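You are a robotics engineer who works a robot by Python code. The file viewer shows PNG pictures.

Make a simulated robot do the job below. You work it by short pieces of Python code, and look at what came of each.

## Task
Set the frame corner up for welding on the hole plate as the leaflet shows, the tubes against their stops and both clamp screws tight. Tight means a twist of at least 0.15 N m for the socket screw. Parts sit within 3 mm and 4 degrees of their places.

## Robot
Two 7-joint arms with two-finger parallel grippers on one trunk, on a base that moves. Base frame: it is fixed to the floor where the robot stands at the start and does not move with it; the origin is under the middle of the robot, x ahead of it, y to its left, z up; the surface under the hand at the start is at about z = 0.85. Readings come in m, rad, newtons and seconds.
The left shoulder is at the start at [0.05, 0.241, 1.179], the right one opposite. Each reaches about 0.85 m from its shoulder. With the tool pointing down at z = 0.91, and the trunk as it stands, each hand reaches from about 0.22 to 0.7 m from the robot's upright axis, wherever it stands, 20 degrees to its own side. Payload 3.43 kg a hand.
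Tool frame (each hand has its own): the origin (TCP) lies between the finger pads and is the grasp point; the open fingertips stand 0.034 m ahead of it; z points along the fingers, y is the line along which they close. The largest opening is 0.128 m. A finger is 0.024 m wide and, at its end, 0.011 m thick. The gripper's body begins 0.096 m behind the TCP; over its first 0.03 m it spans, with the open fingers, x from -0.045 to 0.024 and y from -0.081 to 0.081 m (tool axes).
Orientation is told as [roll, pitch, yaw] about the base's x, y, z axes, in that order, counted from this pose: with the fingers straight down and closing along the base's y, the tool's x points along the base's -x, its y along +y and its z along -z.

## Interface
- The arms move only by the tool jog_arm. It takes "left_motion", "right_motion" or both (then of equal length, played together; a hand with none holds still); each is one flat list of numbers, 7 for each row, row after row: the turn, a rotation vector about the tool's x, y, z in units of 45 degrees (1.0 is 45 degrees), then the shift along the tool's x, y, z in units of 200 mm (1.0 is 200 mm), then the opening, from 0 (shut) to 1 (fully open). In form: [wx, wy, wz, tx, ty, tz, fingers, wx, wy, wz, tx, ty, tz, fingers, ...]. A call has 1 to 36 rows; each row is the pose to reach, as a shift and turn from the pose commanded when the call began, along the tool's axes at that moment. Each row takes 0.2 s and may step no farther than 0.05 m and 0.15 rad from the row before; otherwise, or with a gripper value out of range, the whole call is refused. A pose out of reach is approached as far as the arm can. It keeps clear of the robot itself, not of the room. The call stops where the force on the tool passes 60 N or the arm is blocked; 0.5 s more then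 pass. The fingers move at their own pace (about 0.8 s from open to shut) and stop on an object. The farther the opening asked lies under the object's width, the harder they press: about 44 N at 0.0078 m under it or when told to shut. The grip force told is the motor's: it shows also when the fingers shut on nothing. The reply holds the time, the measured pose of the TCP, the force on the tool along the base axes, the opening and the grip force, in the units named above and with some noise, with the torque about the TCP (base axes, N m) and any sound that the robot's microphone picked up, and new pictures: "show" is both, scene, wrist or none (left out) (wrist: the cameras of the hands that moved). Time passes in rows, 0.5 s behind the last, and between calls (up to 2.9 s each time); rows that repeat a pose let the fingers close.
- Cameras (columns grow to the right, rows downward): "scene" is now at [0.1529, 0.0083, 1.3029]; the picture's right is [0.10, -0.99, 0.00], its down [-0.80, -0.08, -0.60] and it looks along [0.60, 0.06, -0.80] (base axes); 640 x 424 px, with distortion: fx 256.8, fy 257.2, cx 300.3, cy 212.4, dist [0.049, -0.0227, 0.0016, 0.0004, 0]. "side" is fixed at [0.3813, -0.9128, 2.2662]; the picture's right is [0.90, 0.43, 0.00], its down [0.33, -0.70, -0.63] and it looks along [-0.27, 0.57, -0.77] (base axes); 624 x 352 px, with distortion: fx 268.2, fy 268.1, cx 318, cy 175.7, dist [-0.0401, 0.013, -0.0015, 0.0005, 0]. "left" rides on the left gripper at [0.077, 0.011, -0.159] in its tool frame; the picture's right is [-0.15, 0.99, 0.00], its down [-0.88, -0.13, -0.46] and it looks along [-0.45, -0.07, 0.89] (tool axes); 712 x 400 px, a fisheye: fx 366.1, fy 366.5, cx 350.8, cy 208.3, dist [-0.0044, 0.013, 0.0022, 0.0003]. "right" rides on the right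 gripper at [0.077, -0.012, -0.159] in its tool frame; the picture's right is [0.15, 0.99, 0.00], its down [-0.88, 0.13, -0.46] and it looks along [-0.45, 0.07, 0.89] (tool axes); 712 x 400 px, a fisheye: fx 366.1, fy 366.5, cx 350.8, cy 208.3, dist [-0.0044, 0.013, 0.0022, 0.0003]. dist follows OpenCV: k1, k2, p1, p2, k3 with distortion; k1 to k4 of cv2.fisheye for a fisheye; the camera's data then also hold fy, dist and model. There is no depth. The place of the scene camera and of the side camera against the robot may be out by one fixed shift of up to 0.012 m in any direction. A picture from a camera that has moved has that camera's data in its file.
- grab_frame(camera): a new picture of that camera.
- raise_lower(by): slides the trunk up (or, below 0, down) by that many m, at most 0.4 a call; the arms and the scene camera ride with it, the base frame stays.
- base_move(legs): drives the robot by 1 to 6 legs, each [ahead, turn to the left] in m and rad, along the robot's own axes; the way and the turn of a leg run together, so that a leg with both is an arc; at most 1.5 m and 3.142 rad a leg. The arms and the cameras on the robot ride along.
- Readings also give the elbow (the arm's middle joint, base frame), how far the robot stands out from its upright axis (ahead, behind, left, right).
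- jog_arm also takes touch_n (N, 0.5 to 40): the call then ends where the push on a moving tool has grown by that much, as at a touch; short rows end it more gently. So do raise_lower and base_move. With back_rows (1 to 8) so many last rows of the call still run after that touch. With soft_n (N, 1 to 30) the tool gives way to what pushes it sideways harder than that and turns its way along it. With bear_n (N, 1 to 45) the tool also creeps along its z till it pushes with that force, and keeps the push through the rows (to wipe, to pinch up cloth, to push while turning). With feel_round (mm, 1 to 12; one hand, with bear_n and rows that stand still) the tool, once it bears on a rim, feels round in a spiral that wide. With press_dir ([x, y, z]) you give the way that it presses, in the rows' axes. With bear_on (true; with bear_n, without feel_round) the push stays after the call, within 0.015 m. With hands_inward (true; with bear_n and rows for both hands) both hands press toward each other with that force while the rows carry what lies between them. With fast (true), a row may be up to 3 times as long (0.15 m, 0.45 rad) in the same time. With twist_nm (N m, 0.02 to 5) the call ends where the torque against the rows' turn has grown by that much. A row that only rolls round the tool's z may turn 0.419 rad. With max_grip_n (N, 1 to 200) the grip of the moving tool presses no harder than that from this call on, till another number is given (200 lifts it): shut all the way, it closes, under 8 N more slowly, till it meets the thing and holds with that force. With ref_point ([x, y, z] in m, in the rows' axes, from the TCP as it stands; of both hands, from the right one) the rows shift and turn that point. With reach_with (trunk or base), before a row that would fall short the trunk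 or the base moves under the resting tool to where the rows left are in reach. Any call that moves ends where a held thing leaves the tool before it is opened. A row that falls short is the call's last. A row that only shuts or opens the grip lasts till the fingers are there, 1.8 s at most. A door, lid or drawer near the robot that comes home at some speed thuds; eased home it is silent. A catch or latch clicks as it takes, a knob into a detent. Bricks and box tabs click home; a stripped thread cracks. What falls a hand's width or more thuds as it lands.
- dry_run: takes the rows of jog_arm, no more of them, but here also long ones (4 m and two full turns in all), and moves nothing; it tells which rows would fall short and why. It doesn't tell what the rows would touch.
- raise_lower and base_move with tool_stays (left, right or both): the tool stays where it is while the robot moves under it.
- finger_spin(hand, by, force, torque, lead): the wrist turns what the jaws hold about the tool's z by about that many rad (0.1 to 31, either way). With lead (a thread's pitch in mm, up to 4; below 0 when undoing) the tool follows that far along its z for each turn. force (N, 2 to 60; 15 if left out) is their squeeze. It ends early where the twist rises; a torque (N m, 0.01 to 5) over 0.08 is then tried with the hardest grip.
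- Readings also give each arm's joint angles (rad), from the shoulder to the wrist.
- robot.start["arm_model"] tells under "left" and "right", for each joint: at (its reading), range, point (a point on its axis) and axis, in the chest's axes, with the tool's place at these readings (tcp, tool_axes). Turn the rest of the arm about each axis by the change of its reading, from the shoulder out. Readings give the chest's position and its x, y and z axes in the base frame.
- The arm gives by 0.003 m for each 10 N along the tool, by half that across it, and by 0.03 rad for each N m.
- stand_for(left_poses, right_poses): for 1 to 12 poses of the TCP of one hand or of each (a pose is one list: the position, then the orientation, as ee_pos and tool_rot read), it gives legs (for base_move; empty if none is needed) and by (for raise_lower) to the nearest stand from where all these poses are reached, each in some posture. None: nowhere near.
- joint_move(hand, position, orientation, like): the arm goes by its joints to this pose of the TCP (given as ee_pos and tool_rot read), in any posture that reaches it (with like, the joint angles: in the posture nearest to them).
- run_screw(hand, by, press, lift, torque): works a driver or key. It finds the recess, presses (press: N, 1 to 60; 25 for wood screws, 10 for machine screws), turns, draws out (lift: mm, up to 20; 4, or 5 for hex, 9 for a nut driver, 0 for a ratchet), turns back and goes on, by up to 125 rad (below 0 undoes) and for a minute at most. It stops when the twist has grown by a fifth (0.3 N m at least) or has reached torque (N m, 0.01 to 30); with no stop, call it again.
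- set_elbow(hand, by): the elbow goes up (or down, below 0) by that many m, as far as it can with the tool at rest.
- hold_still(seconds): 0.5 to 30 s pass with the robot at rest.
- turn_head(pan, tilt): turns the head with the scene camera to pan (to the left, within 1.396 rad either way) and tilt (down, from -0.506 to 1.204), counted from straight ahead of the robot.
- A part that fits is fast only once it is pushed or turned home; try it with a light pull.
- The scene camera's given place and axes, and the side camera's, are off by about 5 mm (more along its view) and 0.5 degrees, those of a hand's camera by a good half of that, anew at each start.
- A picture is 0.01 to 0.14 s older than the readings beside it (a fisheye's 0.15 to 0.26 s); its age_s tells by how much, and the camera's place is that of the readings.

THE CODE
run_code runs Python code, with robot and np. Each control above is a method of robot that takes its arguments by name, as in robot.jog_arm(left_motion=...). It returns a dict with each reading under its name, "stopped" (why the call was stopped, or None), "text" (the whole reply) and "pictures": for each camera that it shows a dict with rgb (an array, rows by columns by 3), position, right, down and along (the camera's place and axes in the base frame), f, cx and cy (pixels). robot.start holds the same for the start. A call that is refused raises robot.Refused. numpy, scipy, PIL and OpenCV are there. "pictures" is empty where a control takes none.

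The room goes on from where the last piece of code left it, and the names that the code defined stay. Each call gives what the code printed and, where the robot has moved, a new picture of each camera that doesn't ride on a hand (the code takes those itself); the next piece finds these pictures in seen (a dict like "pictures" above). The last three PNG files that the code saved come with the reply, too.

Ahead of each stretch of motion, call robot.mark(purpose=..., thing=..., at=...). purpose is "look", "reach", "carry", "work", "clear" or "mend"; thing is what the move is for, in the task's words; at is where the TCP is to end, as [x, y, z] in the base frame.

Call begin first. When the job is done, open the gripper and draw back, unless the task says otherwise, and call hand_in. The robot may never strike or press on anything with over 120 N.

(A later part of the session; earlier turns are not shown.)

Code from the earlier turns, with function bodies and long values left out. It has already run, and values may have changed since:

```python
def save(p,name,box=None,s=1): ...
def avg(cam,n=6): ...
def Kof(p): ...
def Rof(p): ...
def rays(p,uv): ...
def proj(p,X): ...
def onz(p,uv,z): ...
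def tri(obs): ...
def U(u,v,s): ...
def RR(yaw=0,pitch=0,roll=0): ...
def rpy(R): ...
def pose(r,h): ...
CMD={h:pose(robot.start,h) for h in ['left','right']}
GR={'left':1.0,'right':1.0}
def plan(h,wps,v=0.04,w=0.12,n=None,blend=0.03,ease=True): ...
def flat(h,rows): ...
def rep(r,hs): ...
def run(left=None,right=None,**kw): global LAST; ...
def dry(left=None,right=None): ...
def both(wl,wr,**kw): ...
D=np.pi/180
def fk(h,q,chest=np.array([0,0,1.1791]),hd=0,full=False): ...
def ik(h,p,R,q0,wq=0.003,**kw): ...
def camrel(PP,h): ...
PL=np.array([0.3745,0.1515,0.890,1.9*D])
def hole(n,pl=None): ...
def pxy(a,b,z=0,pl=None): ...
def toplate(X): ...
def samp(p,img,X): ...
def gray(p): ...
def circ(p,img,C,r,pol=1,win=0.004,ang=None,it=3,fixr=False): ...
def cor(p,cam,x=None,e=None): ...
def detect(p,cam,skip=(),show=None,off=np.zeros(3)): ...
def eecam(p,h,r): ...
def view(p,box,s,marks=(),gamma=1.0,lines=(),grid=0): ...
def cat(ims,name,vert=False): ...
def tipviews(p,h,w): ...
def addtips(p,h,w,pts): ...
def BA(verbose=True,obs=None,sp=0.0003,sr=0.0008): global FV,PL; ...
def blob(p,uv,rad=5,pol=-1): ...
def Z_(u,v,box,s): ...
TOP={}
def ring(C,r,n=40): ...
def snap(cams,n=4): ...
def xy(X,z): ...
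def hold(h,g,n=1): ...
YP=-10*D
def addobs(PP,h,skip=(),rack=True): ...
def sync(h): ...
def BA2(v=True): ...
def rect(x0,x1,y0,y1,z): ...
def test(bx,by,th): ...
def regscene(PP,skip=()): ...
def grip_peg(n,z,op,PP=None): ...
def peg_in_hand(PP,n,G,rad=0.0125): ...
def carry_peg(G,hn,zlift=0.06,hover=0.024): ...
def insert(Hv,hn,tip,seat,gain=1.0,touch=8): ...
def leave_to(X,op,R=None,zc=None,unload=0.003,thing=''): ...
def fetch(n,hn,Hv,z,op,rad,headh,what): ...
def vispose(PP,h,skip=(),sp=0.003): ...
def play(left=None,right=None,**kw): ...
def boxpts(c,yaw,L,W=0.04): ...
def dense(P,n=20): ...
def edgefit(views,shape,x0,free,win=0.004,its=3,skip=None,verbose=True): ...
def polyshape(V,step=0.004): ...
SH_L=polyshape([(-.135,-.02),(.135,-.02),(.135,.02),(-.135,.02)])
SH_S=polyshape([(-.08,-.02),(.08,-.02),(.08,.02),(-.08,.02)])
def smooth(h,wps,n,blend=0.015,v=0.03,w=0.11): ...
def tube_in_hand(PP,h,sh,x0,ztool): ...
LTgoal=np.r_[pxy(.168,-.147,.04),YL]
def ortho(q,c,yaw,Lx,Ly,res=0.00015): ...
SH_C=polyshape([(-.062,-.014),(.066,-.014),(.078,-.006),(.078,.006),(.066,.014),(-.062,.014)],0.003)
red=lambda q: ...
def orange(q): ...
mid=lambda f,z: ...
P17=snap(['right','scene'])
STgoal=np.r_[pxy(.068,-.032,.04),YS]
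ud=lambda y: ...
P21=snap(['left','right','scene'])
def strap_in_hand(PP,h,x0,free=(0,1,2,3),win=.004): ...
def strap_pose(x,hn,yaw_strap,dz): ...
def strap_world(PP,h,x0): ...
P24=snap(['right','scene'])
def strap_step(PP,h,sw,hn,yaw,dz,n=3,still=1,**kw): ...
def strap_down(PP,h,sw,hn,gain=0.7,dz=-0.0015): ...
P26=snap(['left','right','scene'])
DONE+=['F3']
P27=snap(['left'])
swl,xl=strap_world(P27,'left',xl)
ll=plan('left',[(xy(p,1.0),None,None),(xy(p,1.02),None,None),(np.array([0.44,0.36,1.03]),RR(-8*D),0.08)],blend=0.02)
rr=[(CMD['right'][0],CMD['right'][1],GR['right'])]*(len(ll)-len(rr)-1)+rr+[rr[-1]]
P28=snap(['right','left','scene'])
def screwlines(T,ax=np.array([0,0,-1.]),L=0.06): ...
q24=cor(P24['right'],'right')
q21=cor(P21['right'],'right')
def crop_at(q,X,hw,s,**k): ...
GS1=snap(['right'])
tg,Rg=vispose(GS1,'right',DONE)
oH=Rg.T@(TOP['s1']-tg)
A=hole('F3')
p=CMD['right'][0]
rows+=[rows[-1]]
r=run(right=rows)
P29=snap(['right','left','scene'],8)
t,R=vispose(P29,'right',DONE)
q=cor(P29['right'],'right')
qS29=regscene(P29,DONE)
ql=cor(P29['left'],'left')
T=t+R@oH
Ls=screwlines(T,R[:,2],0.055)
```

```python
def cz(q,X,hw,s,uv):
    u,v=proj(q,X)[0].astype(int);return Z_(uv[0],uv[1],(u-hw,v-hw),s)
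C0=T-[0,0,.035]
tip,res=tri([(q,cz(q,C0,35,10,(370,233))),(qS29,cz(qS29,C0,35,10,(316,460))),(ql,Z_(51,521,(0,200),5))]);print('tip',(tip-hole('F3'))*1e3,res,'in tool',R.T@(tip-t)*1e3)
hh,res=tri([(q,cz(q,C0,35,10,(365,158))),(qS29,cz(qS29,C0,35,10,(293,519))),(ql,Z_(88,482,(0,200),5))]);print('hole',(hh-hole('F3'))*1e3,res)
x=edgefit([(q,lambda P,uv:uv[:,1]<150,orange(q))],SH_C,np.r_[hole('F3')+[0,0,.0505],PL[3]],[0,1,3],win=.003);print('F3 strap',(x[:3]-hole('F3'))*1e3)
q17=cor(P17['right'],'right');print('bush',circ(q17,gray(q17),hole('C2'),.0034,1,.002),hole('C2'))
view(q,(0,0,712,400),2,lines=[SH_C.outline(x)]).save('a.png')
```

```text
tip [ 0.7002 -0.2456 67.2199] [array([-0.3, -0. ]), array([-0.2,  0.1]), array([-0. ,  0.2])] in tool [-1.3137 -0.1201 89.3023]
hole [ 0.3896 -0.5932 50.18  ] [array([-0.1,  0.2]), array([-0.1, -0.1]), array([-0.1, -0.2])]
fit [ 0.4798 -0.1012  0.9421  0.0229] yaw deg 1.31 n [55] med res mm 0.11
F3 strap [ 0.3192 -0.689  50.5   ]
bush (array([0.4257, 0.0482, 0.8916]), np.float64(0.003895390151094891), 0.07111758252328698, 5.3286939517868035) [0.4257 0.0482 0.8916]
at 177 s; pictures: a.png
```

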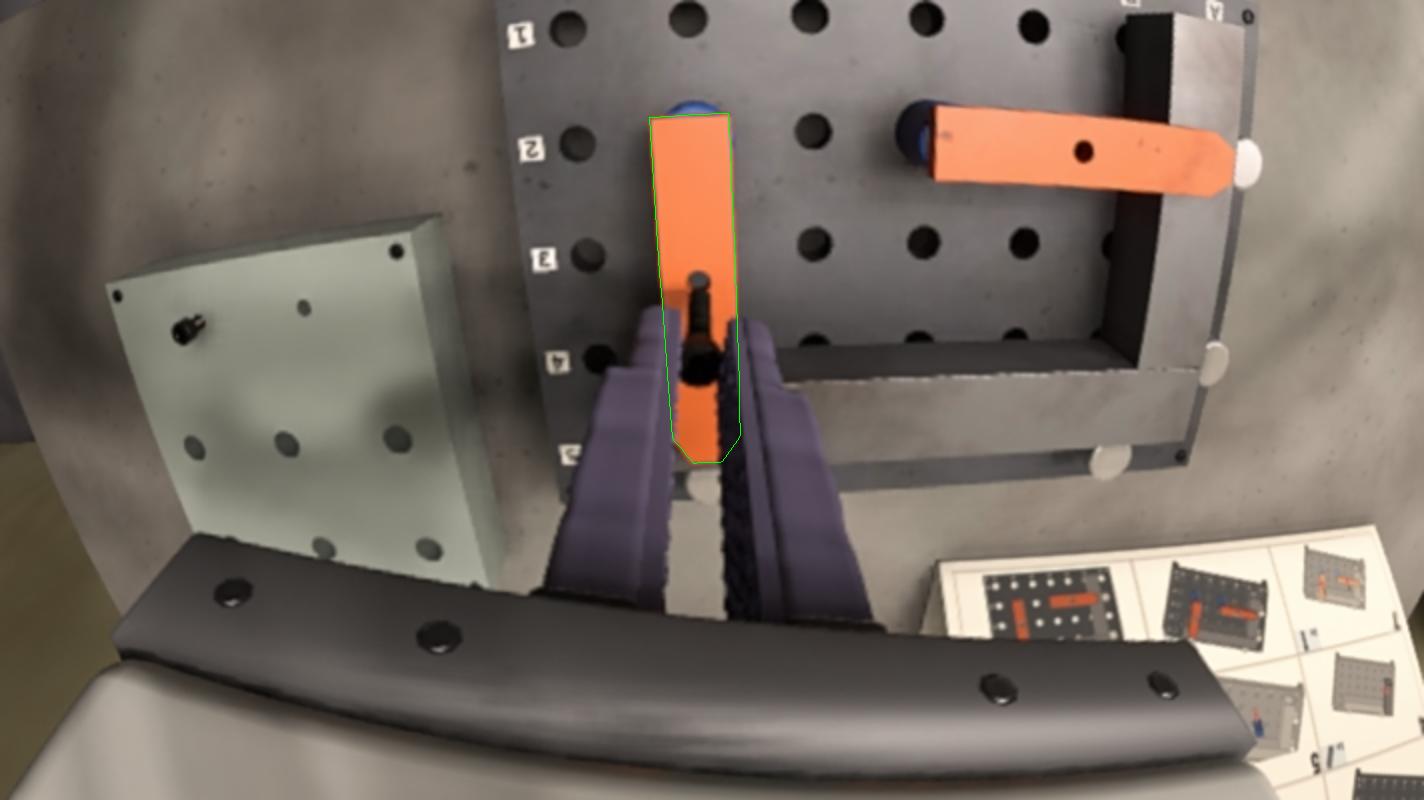

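```python
oT=R.T@(tip-t);CMD['right']=(t,R)
robot.mark(purpose='work',thing='clamp screw through the strap into bush F3',at=list(hole('F3')+[0,0,0.089]))
d=np.array([-0.0004,0,0]);dz=(tip[2]-PL[2])-0.005
rows=[(t+d*min(1,(k+1)/2)-[0,0,dz*(k+1)/13],R,0) for k in range(13)];rows+=[rows[-1]]
r=run(right=rows,touch_n=3)
def look_screw(hn,oH,oT):
    PP=snap(['right','left','scene'],6);t,R=vispose(PP,'right',DONE);q=cor(PP['right'],'right');qs=regscene(PP,DONE);vispose(PP,'left',DONE);ql=cor(PP['left'],'left')
    T=t+R@oH;tp=t+R@oT;print('tip by hand pose',(tp-hole(hn))*1e3,'head',(T-hole(hn))*1e3)
    Ls=[ring(T,.006),ring(tp,.003),ring(hole(hn),.004)]
    cat([crop_at(qq,hole(hn)+[0,0,.03],hw,s,lines=Ls,gamma=.6) for qq,hw,s in ((q,50,6),(qs,30,10))]+[crop_at(ql,hole(hn)+[0,0,.03],30,10,lines=Ls,gamma=.6)],'a.png')
    return PP
P30=look_screw('F3',oH,oT)
```

```text
t 180.4 stopped None
  right pos [0.4785, -0.1009, 0.9826] rot [-0.003, 0.002, -0.174] F [0.1, 0.4, -1.0] M [0.02, -0.02, 0.01] w 0.0116 gf 43.7 
    q [1.595, 0.572, -1.562, 1.852, 1.599, -1.59, 1.491] cmd [ 0.4787 -0.1003  0.9859]
  | right joints allow a turn about the tool's z of: [1.571, -4.363]
vis right 9 marks; tcp [ 0.4785 -0.101   0.9877] rot [-0.0018  0.0014 -0.175 ] minus reading mm [-0.  -0.1  5.1]
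scene 9 [-0.3  0.3 -0.3 -0.4 -0.6 -0.6]
vis left 6 marks; tcp [0.4396 0.3625 1.0296] rot [ 0.006   0.0067 -0.1393] minus reading mm [-1.3 -0.5 -0.1]
tip by hand pose [ 0.1072 -1.0169  6.7764] head [-0.0336 -1.1777 69.6557]
at 180 s; pictures: scene, side, a.png
```

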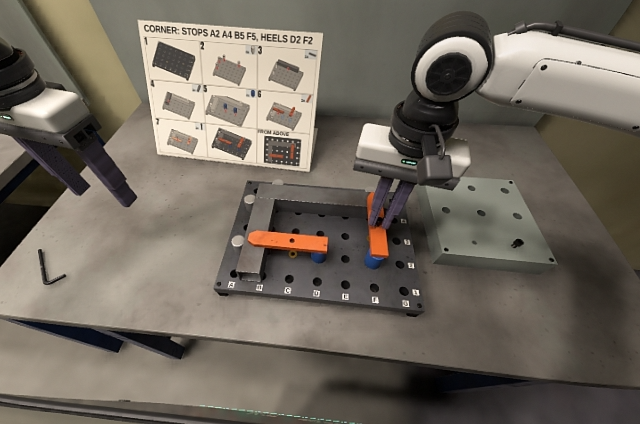

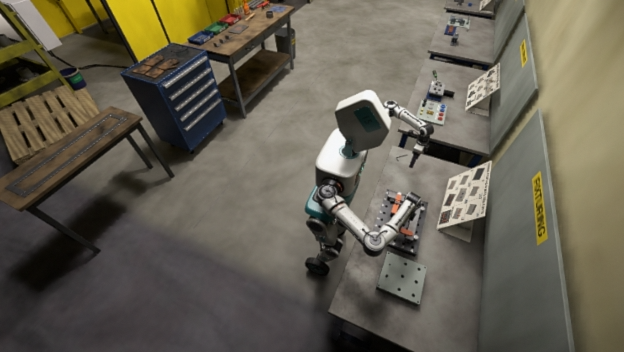

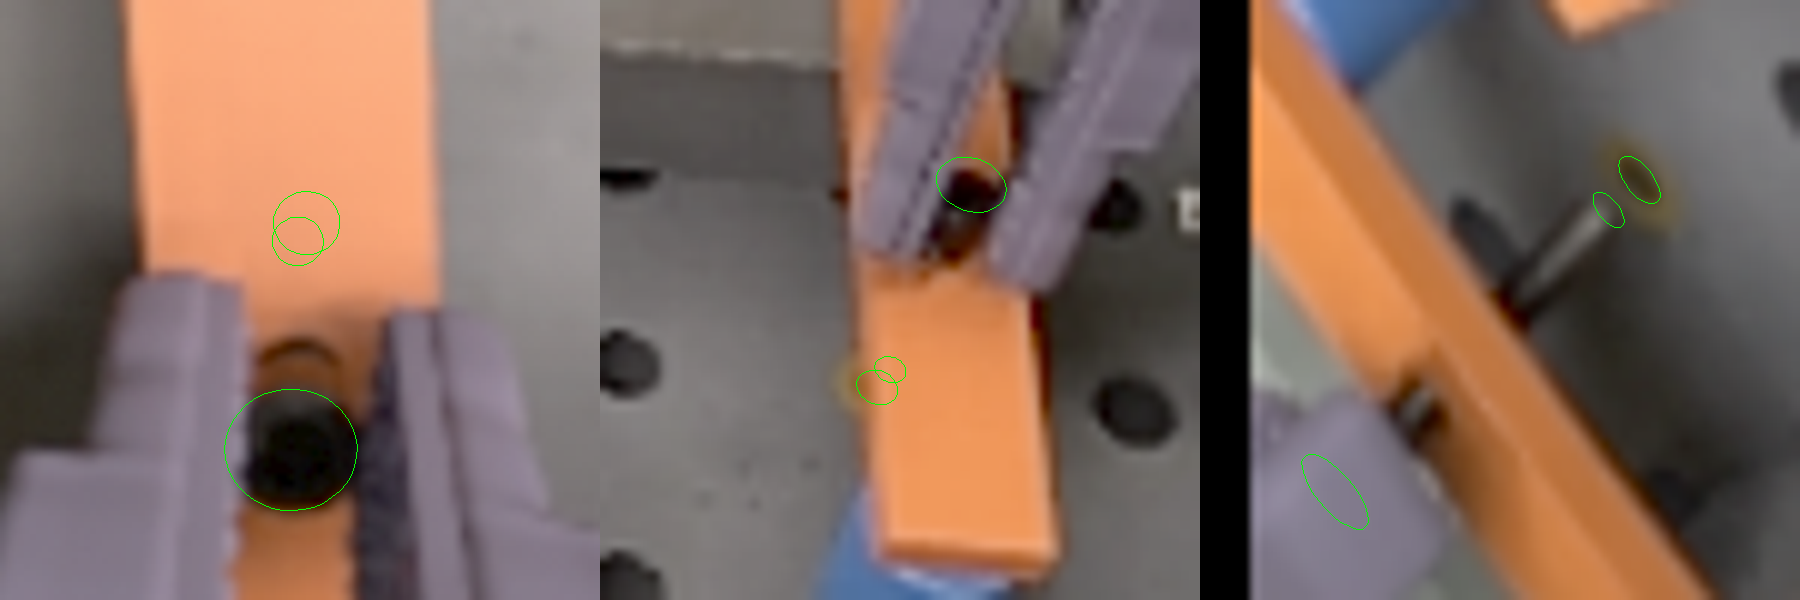

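```python
t,R=P30['vis_right'];CMD['right']=(t,R)
d=np.array([0,0.0006,0])
rows=[(t+d*min(1,(k+1)/2)-[0,0,z*1e-3],R,0) for k,z in enumerate((0.5,2,4,6,8,9.5,11,12,12))]
r=run(right=rows,touch_n=3)
P31=look_screw('F3',oH,oT)
```

```text
t 182.0 stopped stopped in row 5 (right hand): the force on the tool changed by as much as was asked; the commanded pose now lies on the row's line, as far along as the tool got
  right pos [0.478, -0.101, 0.9808] rot [-0.004, 0.0, -0.174] F [0.7, 0.4, 1.3] M [-0.06, -0.02, 0.04] w 0.0116 gf 44.3 
    q [1.588, 0.569, -1.566, 1.85, 1.59, -1.585, 1.492] cmd [ 0.478  -0.101   0.9808]
  | right joints allow a turn about the tool's z of: [1.396, -4.363]
  | stopped in row 5 (right hand): the force on the tool changed by as much as was asked; the commanded pose now lies on the row's line, as far along as the tool got
vis right 10 marks; tcp [ 0.4785 -0.1     0.9806] rot [-0.0027  0.     -0.1749] minus reading mm [ 0.5  1.  -0.2]
scene 8 [ 0.   0.1 -0.6 -0.2 -0.2 -0.3]
vis left 6 marks; tcp [0.4397 0.3625 1.0294] rot [ 0.0059  0.0069 -0.1393] minus reading mm [-1.  -0.6 -0.2]
tip by hand pose [ 0.173  -0.0433 -0.3507] head [-0.042  -0.1324 62.5286]
at 182 s; pictures: scene, side, a.png
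```

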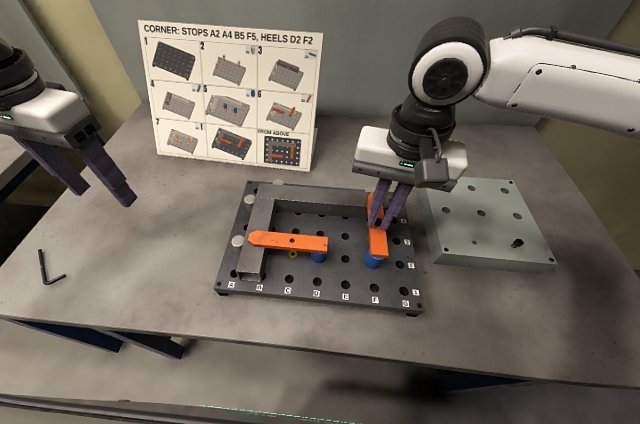

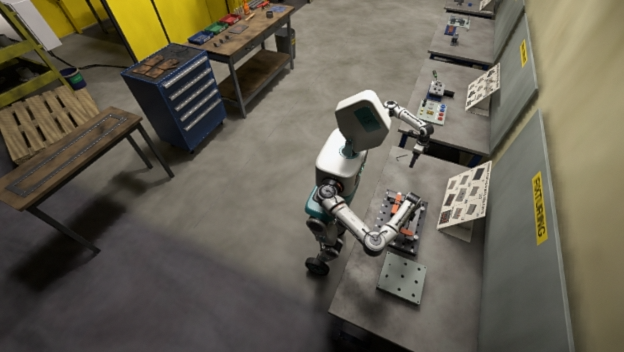

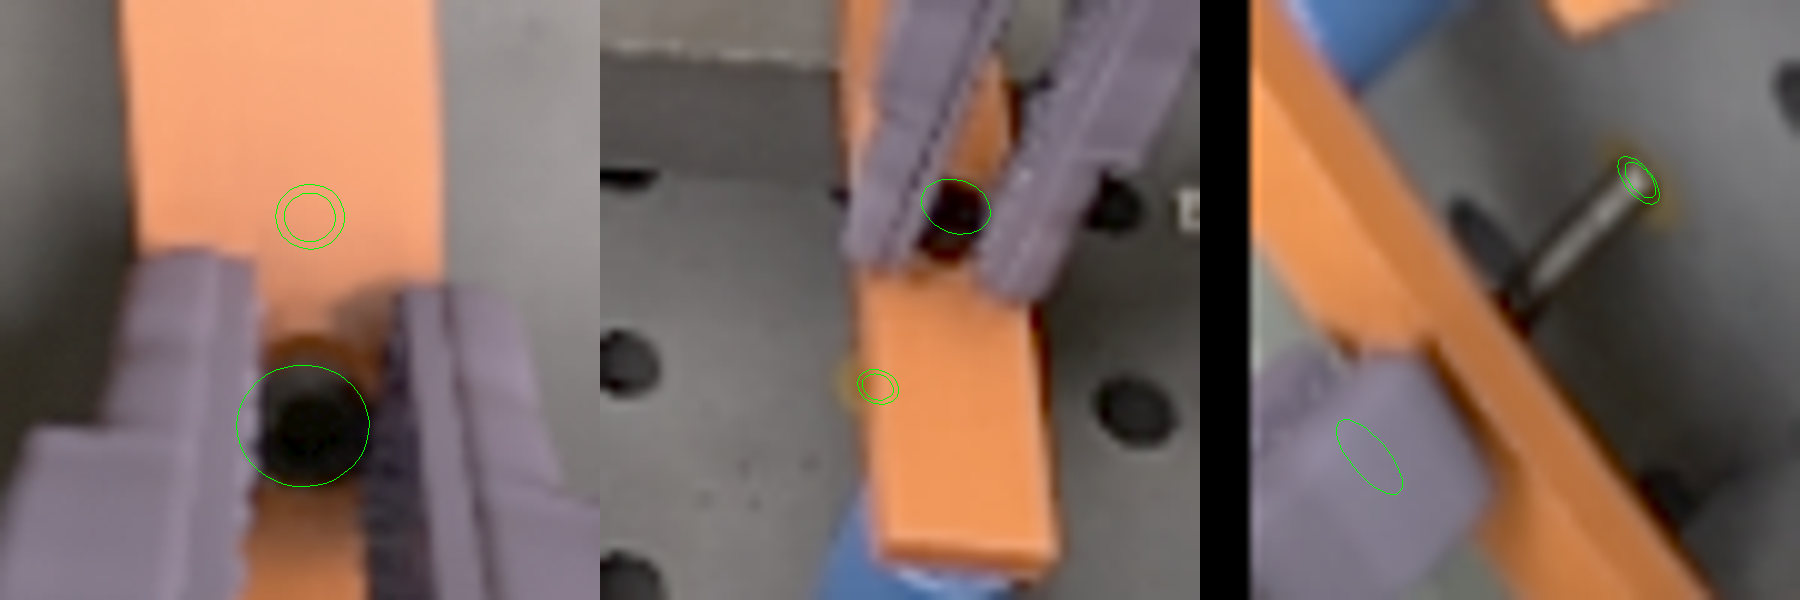

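```python
robot.mark(purpose='work',thing='clamp screw F3',at=list(hole('F3')+[0,0,0.086]))
r=robot.finger_spin(hand='right',by=6.3,lead=1.25,force=15);LAST=r;sync('right');GR['right']=r['right_width']/.128;rep(r,['right'])
P32=look_screw('F3',oH,oT)
```

```text
t 206.8 stopped None
  right pos [0.481, -0.1004, 0.9794] rot [-0.003, 0.005, -0.19] F [0.1, 0.1, 0.0] M [-0.02, -0.01, 0.03] w 0.0201 gf 0.1 
    q [1.264, 0.51, -1.173, 1.84, 1.372, -1.873, 1.477] cmd [ 0.481  -0.1004  0.9794]
  | fingers rolled: 6.301
  | strokes: 3
vis right 9 marks; tcp [ 0.4804 -0.1002  0.9798] rot [-0.0028  0.0042 -0.1932] minus reading mm [-0.6  0.2  0.4]
scene 9 [-0.2  0.3 -0.3 -0.4 -0.4 -0.6]
vis left 6 marks; tcp [0.4395 0.3626 1.0297] rot [ 0.0062  0.0068 -0.139 ] minus reading mm [-1.3 -0.5 -0. ]
tip by hand pose [ 1.7021 -0.2546 -1.1415] head [ 1.7433 -0.3865 61.7381]
at 207 s; pictures: scene, side, a.png
```

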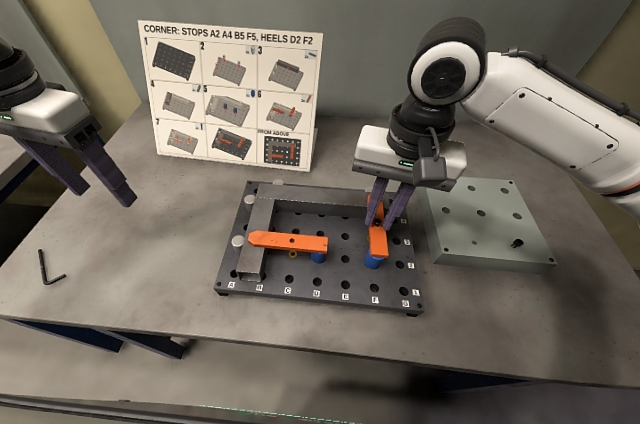

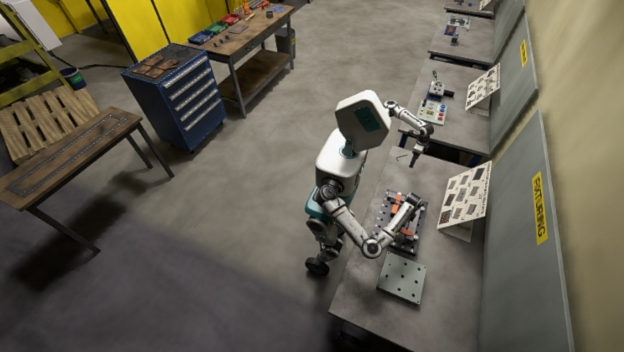

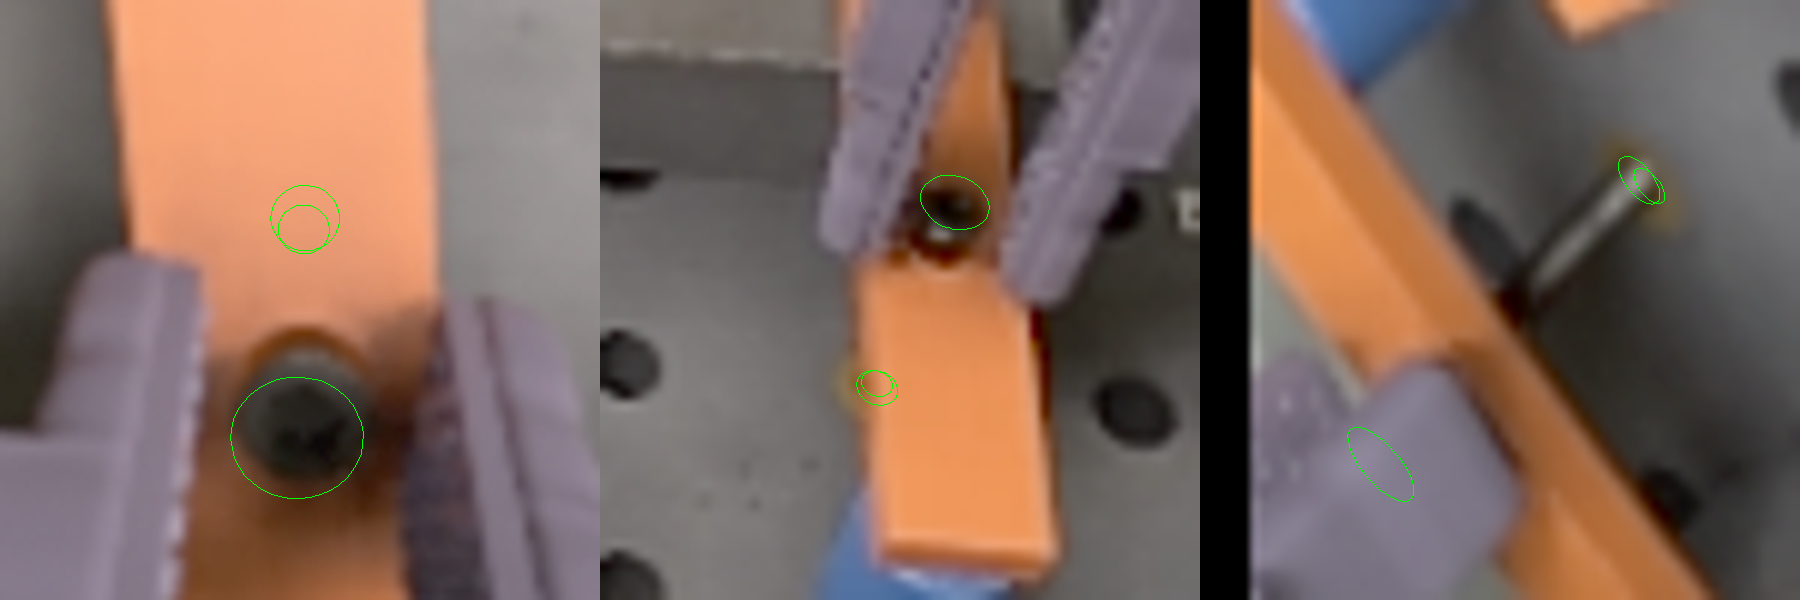

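```python
def headviews(PP,hn,zs,cams=('right','scene')):
    ims=[]
    for c in cams:
        q=cor(PP[c],c);T=hole(hn)+[0,0,zs]
        hw,s=(20,14) if c=='right' else (14,20)
        ims.append(crop_at(q,hole(hn)+[0,0,.057],hw,s,lines=[ring(T,.0065),ring(T-[0,0,.008],.0065)],gamma=.5))
    return cat(ims,None)
cat([headviews(P31,'F3',.0625),headviews(P32,'F3',.0625)],'a.png',True)
```

```text
at 207 s; pictures: a.png
```

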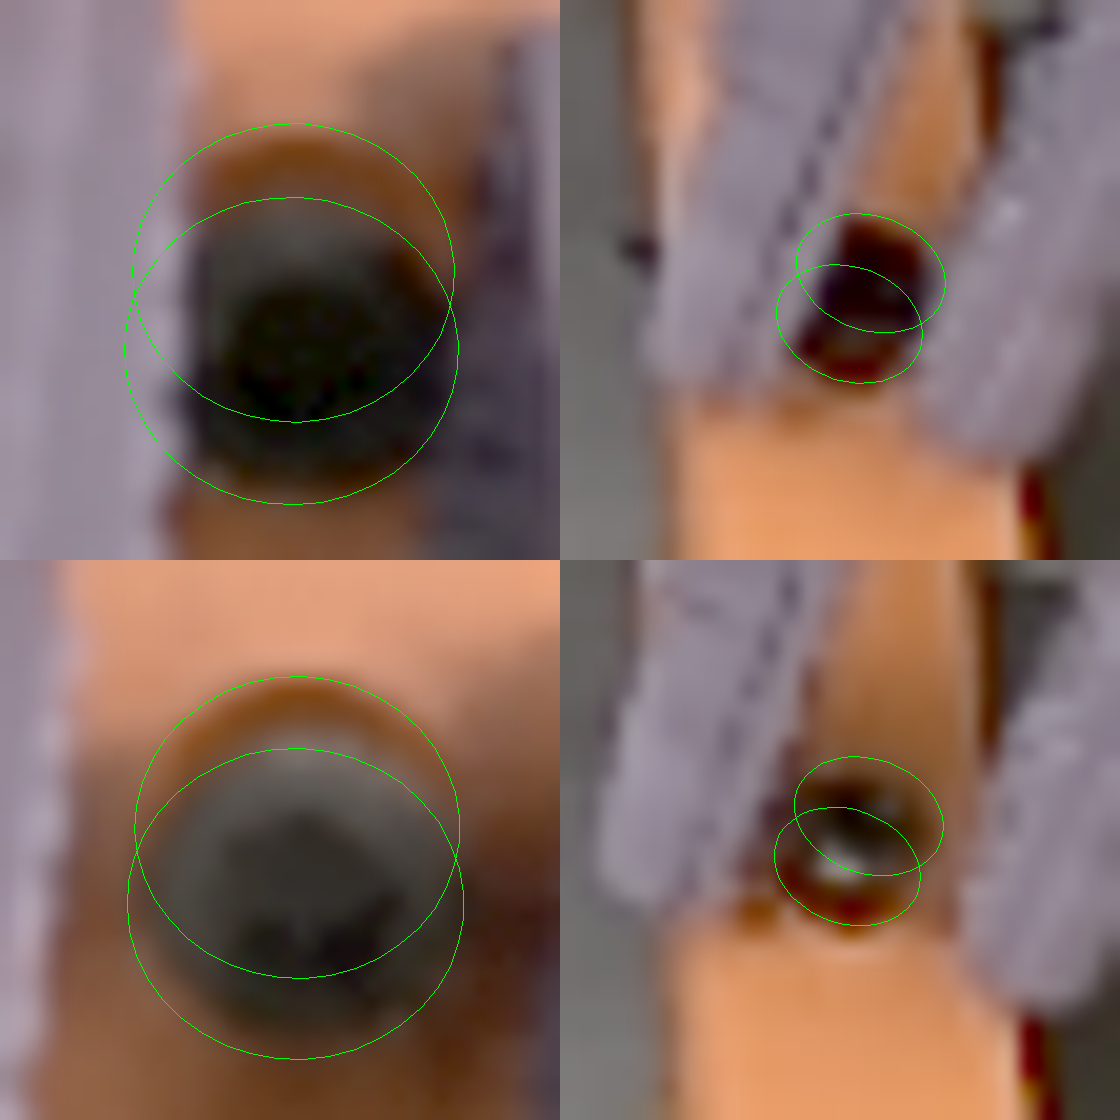

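```python
r=robot.finger_spin(hand='right',by=22,lead=0.6,force=15,torque=0.3);LAST=r;sync('right');GR['right']=r['right_width']/.128;rep(r,['right']);print(r['right_elbow'])
P33=look_screw('F3',oH,oT)
headviews(P33,'F3',.0582).save('b.png')
```

```text
t 286.2 stopped it turns too hard, or the strokes slip, at about 0.17 N m
  right pos [0.4811, -0.0997, 0.9751] rot [0.005, 0.004, -1.041] F [0.1, -0.7, -0.7] M [-0.01, 0.04, 0.01] w 0.0204 gf 0.0 
    q [1.098, 0.443, -0.976, 1.847, 1.229, -2.016, 2.272] cmd [ 0.4811 -0.0997  0.9751]
  | fingers rolled: 19.373
  | strokes: 9
  | stopped: it turns too hard, or the strokes slip, at about 0.17 N m
[0.3709, -0.3544, 1.0868]
vis right 7 marks; tcp [ 0.48   -0.1014  0.9761] rot [ 0.0055  0.0055 -1.0404] minus reading mm [-1.1 -1.7  1. ]
scene 9 [-0.3  0.4 -0.3 -0.5 -0.7 -0.6]
vis left 6 marks; tcp [0.4395 0.3625 1.0297] rot [ 0.0062  0.0068 -0.1392] minus reading mm [-1.3 -0.5  0. ]
tip by hand pose [ 1.219  -1.4192 -4.8738] head [ 0.7414 -1.8732 58.0025]
at 286 s; pictures: scene, side, a.png, b.png
```

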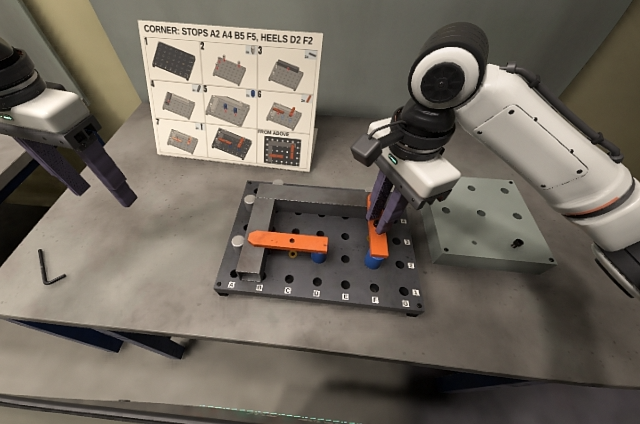

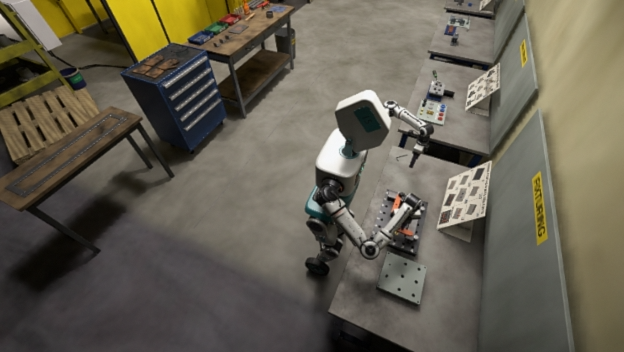

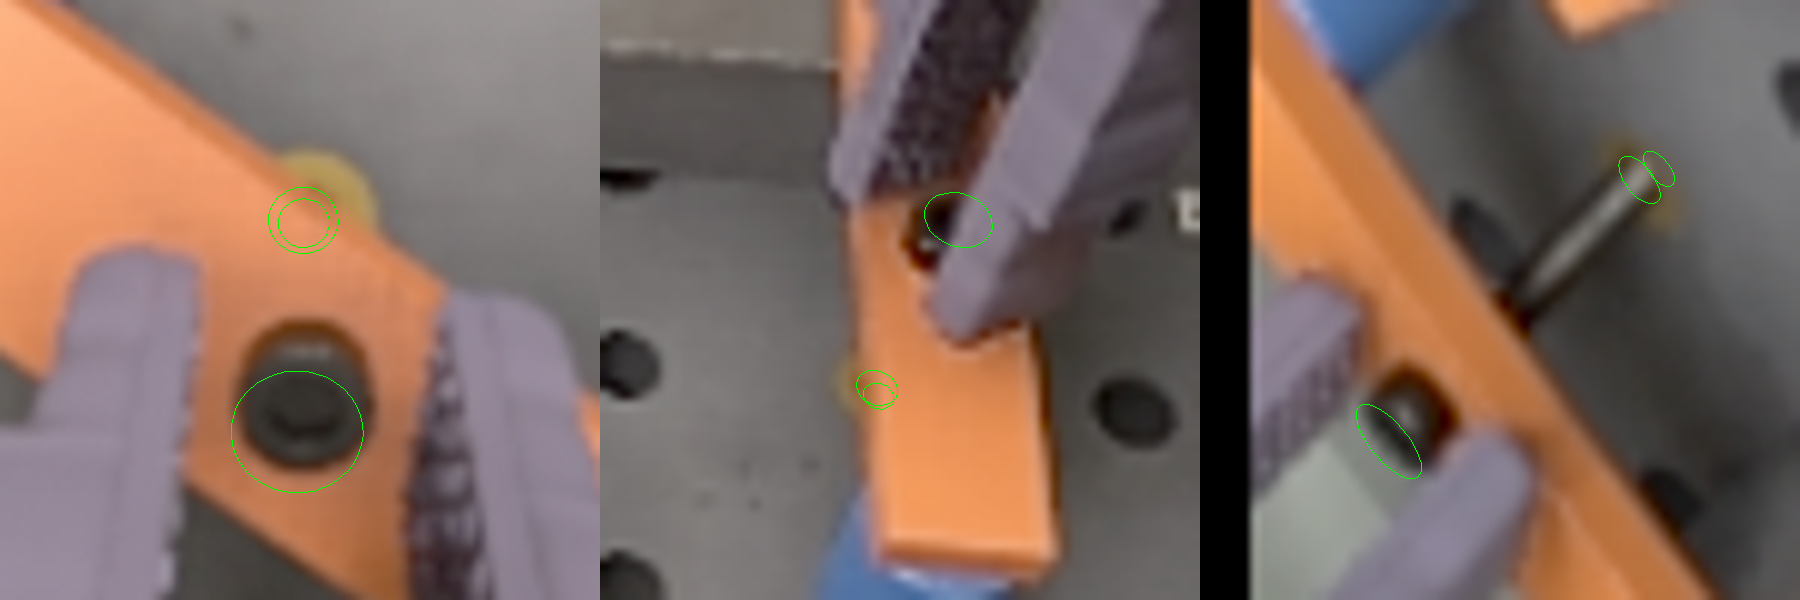

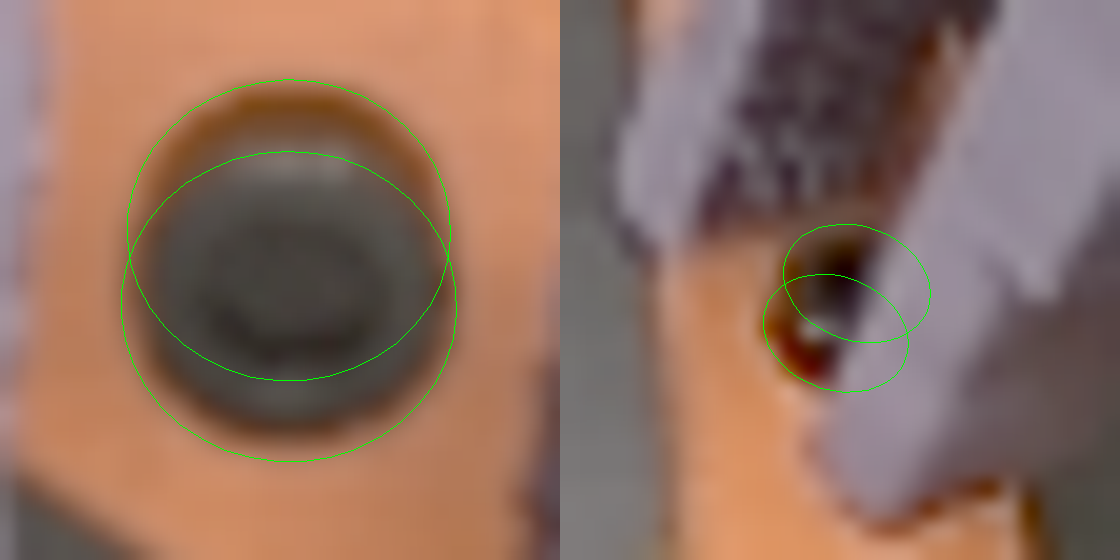

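```python
t,R=P33['vis_right'];CMD['right']=(t,R);y0=rpy(R)[2]
c=hole('F3')+[0,0,0.0503+0.0018+0.034]
def turn_rows(c,ya,yb,g,step=0.4):
    n=int(np.ceil(abs(yb-ya)/step));return [(c,RR(ya+(yb-ya)*(k+1)/n),g) for k in range(n)]
g=0.022/.128
rows=[(c,RR(y0+0.1),g)]+turn_rows(c,y0+0.1,y0+1.0,g,0.14);rows+=[rows[-1]]
r=run(right=rows,max_grip_n=200)
Pq=snap(['right']);t,R=vispose(Pq,'right',DONE);print((t-c)*1e3)
r=run(right=hold('right',0.0)+hold('right',0.0,3))
```

```text
t 288.2 stopped None
  right pos [0.4802, -0.1006, 0.9775] rot [-0.002, 0.002, -0.034] F [0.2, 0.5, 0.9] M [0.01, 0.03, 0.0] w 0.0218 gf 0.0 
    q [1.374, 0.545, -1.316, 1.845, 1.449, -1.765, 1.342] cmd [ 0.4795 -0.1005  0.9777]
  | right joints allow a turn about the tool's z of: [1.571, -4.363]
vis right 12 marks; tcp [ 0.4793 -0.0999  0.9775] rot [-0.0017  0.0007 -0.0577] minus reading mm [-0.9  0.7  0. ]
[-0.1837  0.6257 -0.19  ]
t 289.6 stopped None
  right pos [0.4803, -0.101, 0.9775] rot [-0.004, 0.001, -0.039] F [-0.2, -2.5, 1.2] M [0.01, -0.01, -0.05] w 0.0109 gf 43.9 
    q [1.374, 0.545, -1.316, 1.845, 1.449, -1.765, 1.342] cmd [ 0.4795 -0.1005  0.9777]
  | right joints allow a turn about the tool's z of: [1.571, -4.363]
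at 290 s; pictures: scene, side
```

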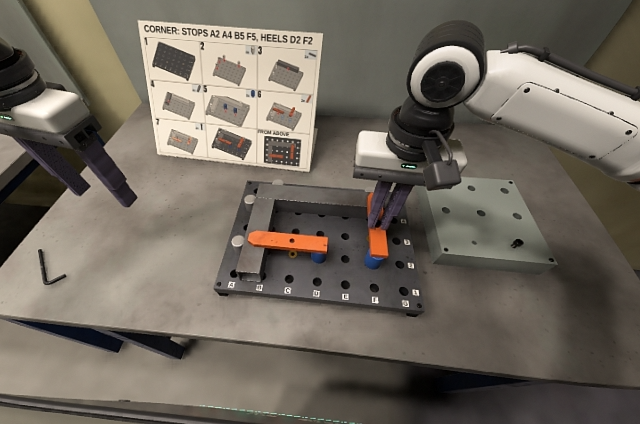

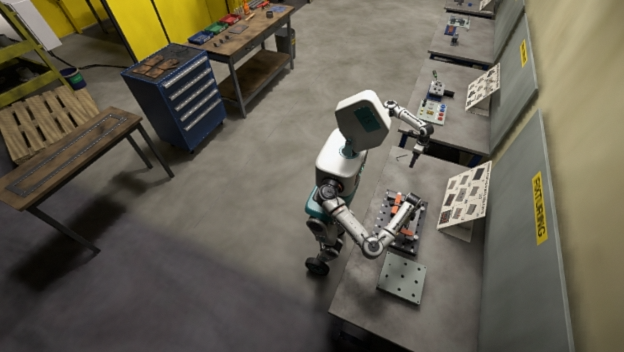

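```python
p,R=CMD['right'];ya=rpy(R)[2]
r=run(right=turn_rows(p,ya,ya-0.7,0,0.07),twist_nm=0.35)
print(r['text'][-600:])
Pq2=snap(['right'],8);vispose(Pq2,'right',DONE)
cat([headviews(Pq,'F3',.0582,('right',)),headviews(Pq2,'F3',.0582,('right',))],'a.png')
```

```text
t 292.8 stopped None
  right pos [0.4804, -0.1006, 0.9776] rot [0.001, 0.003, -0.736] F [-4.0, 2.6, -0.4] M [-0.01, 0.01, 0.15] w 0.0106 gf 44.2 
    q [1.354, 0.545, -1.293, 1.845, 1.438, -1.775, 2.033] cmd [ 0.4795 -0.1005  0.9777]
  | right joints allow a turn about the tool's z of: [0.873, -5.061]
001, 0.003, -0.736]
right_force: [-4.0, 2.6, -0.4]
right_moment: [-0.01, 0.01, 0.15]
right_width: 0.0106
right_grasp_force: 44.2
right_joint angles: [1.354, 0.545, -1.293, 1.845, 1.438, -1.775, 2.033]
right_elbow: [0.3798, -0.3791, 1.1525]
right joints allow a turn about the tool's z of: [0.873, -5.061]
trunk travel left (down, up): [-0.379, 0.022]
robot x, y, heading: [0.0456, -0.0043, 0.038]
stands out: [0.491, 0.28, 0.592, 0.449]
chest position: [0.0479, -0.0073, 1.2076]
chest axes: [[0.9993, 0.0374, 0.0002], [-0.0374, 0.9993, -0.0003], [-0.0003, 0.0003, 1.0]]
head pan, tilt: [0.099, 0.929]
vis right 9 marks; tcp [ 0.4796 -0.1003  0.9776] rot [ 0.0004  0.0022 -0.7035] minus reading mm [-0.8  0.3 -0. ]
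at 293 s; pictures: scene, side, a.png
```

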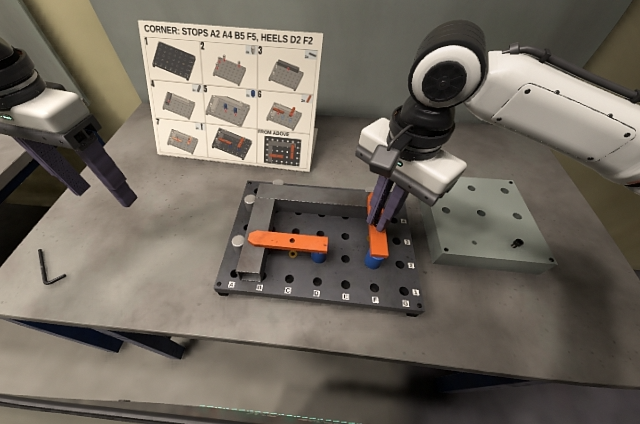

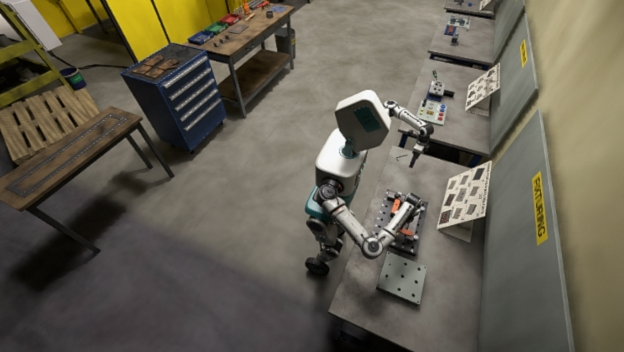

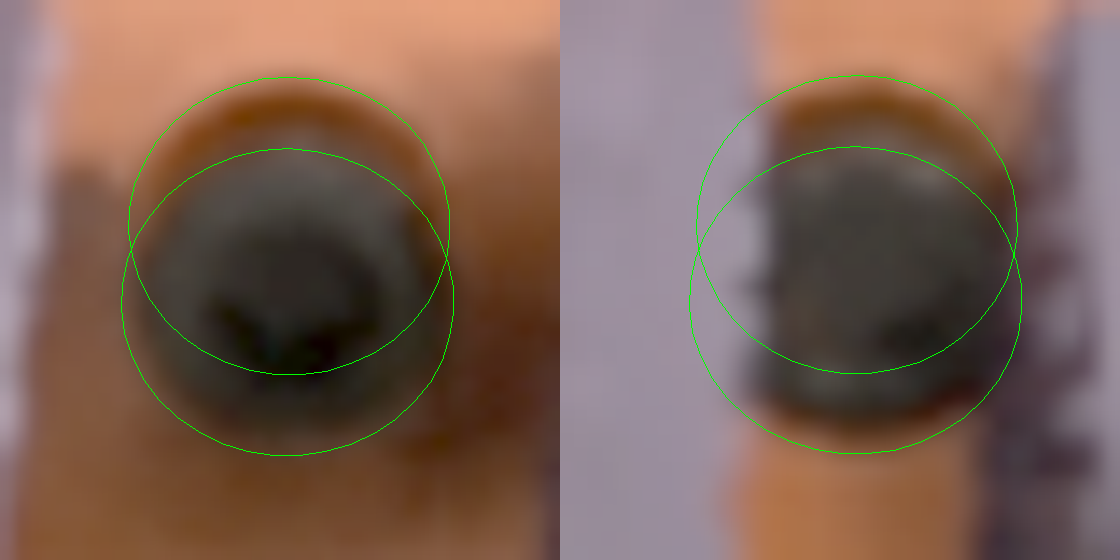

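```python
CMD['right']=(Pq2['vis_right'][0],pose(LAST,'right')[1])
YP=40*D
robot.mark(purpose='reach',thing='second clamp screw',at=list(xy(TOP['s2'],0.942)))
p,Rc=CMD['right'];rr=[(p,Rc,0.03/.128)];GR['right']=0.03/.128
rr+=plan('right',[(p+[0,0,.018],None,None),(p+[0,-0.01,.035],RR(rpy(Rc)[2]+.1),None),(xy(TOP['s2'],1.0),RR(YP),None),(xy(TOP['s2'],0.965),None,None)],blend=0.015);rr+=[rr[-1]]
dry(right=rr);r=run(right=rr)
P34=snap(['right','scene','left']);t,R=vispose(P34,'right',DONE);q=cor(P34['right'],'right');qS34=regscene(P34,DONE)
view(q,(0,0,712,400),2,lines=screwlines(TOP['s2'],L=.0095)+[SH_C.outline(np.r_[hole('F3')+[0,0,.0503],PL[3]])]).save('a.png')
view(qS34,(210,160,440,320),6,lines=[SH_C.outline(np.r_[hole('F3')+[0,0,.0503],PL[3]]),SH_C.outline(np.r_[hole('C2')+[0,0,.0503],PL[3]+np.pi/2]),SH_S.outline(STgoal),SH_L.outline(LTgoal)]).save('b.png')
```

```text
dry: every row is in reach
t 297.0 stopped None
  right pos [0.4931, -0.3648, 0.9672] rot [0.0, 0.0, 0.694] F [0.6, -0.5, 0.6] M [0.0, -0.02, 0.0] w 0.0296 gf 0.1 
    q [1.3, 1.223, -1.262, 1.827, 1.496, -1.646, -0.068] cmd [ 0.4961 -0.3654  0.965 ]
  | right joints allow a turn about the tool's z of: [2.967, -2.793]
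vis right 10 marks; tcp [ 0.4934 -0.367   0.9696] rot [ 0.0031 -0.0012  0.6931] minus reading mm [ 0.3 -2.2  2.4]
scene 10 [-0.2  0.6 -0.1 -0.5 -0.4 -1.8]
at 297 s; pictures: scene, side, a.png, b.png
```

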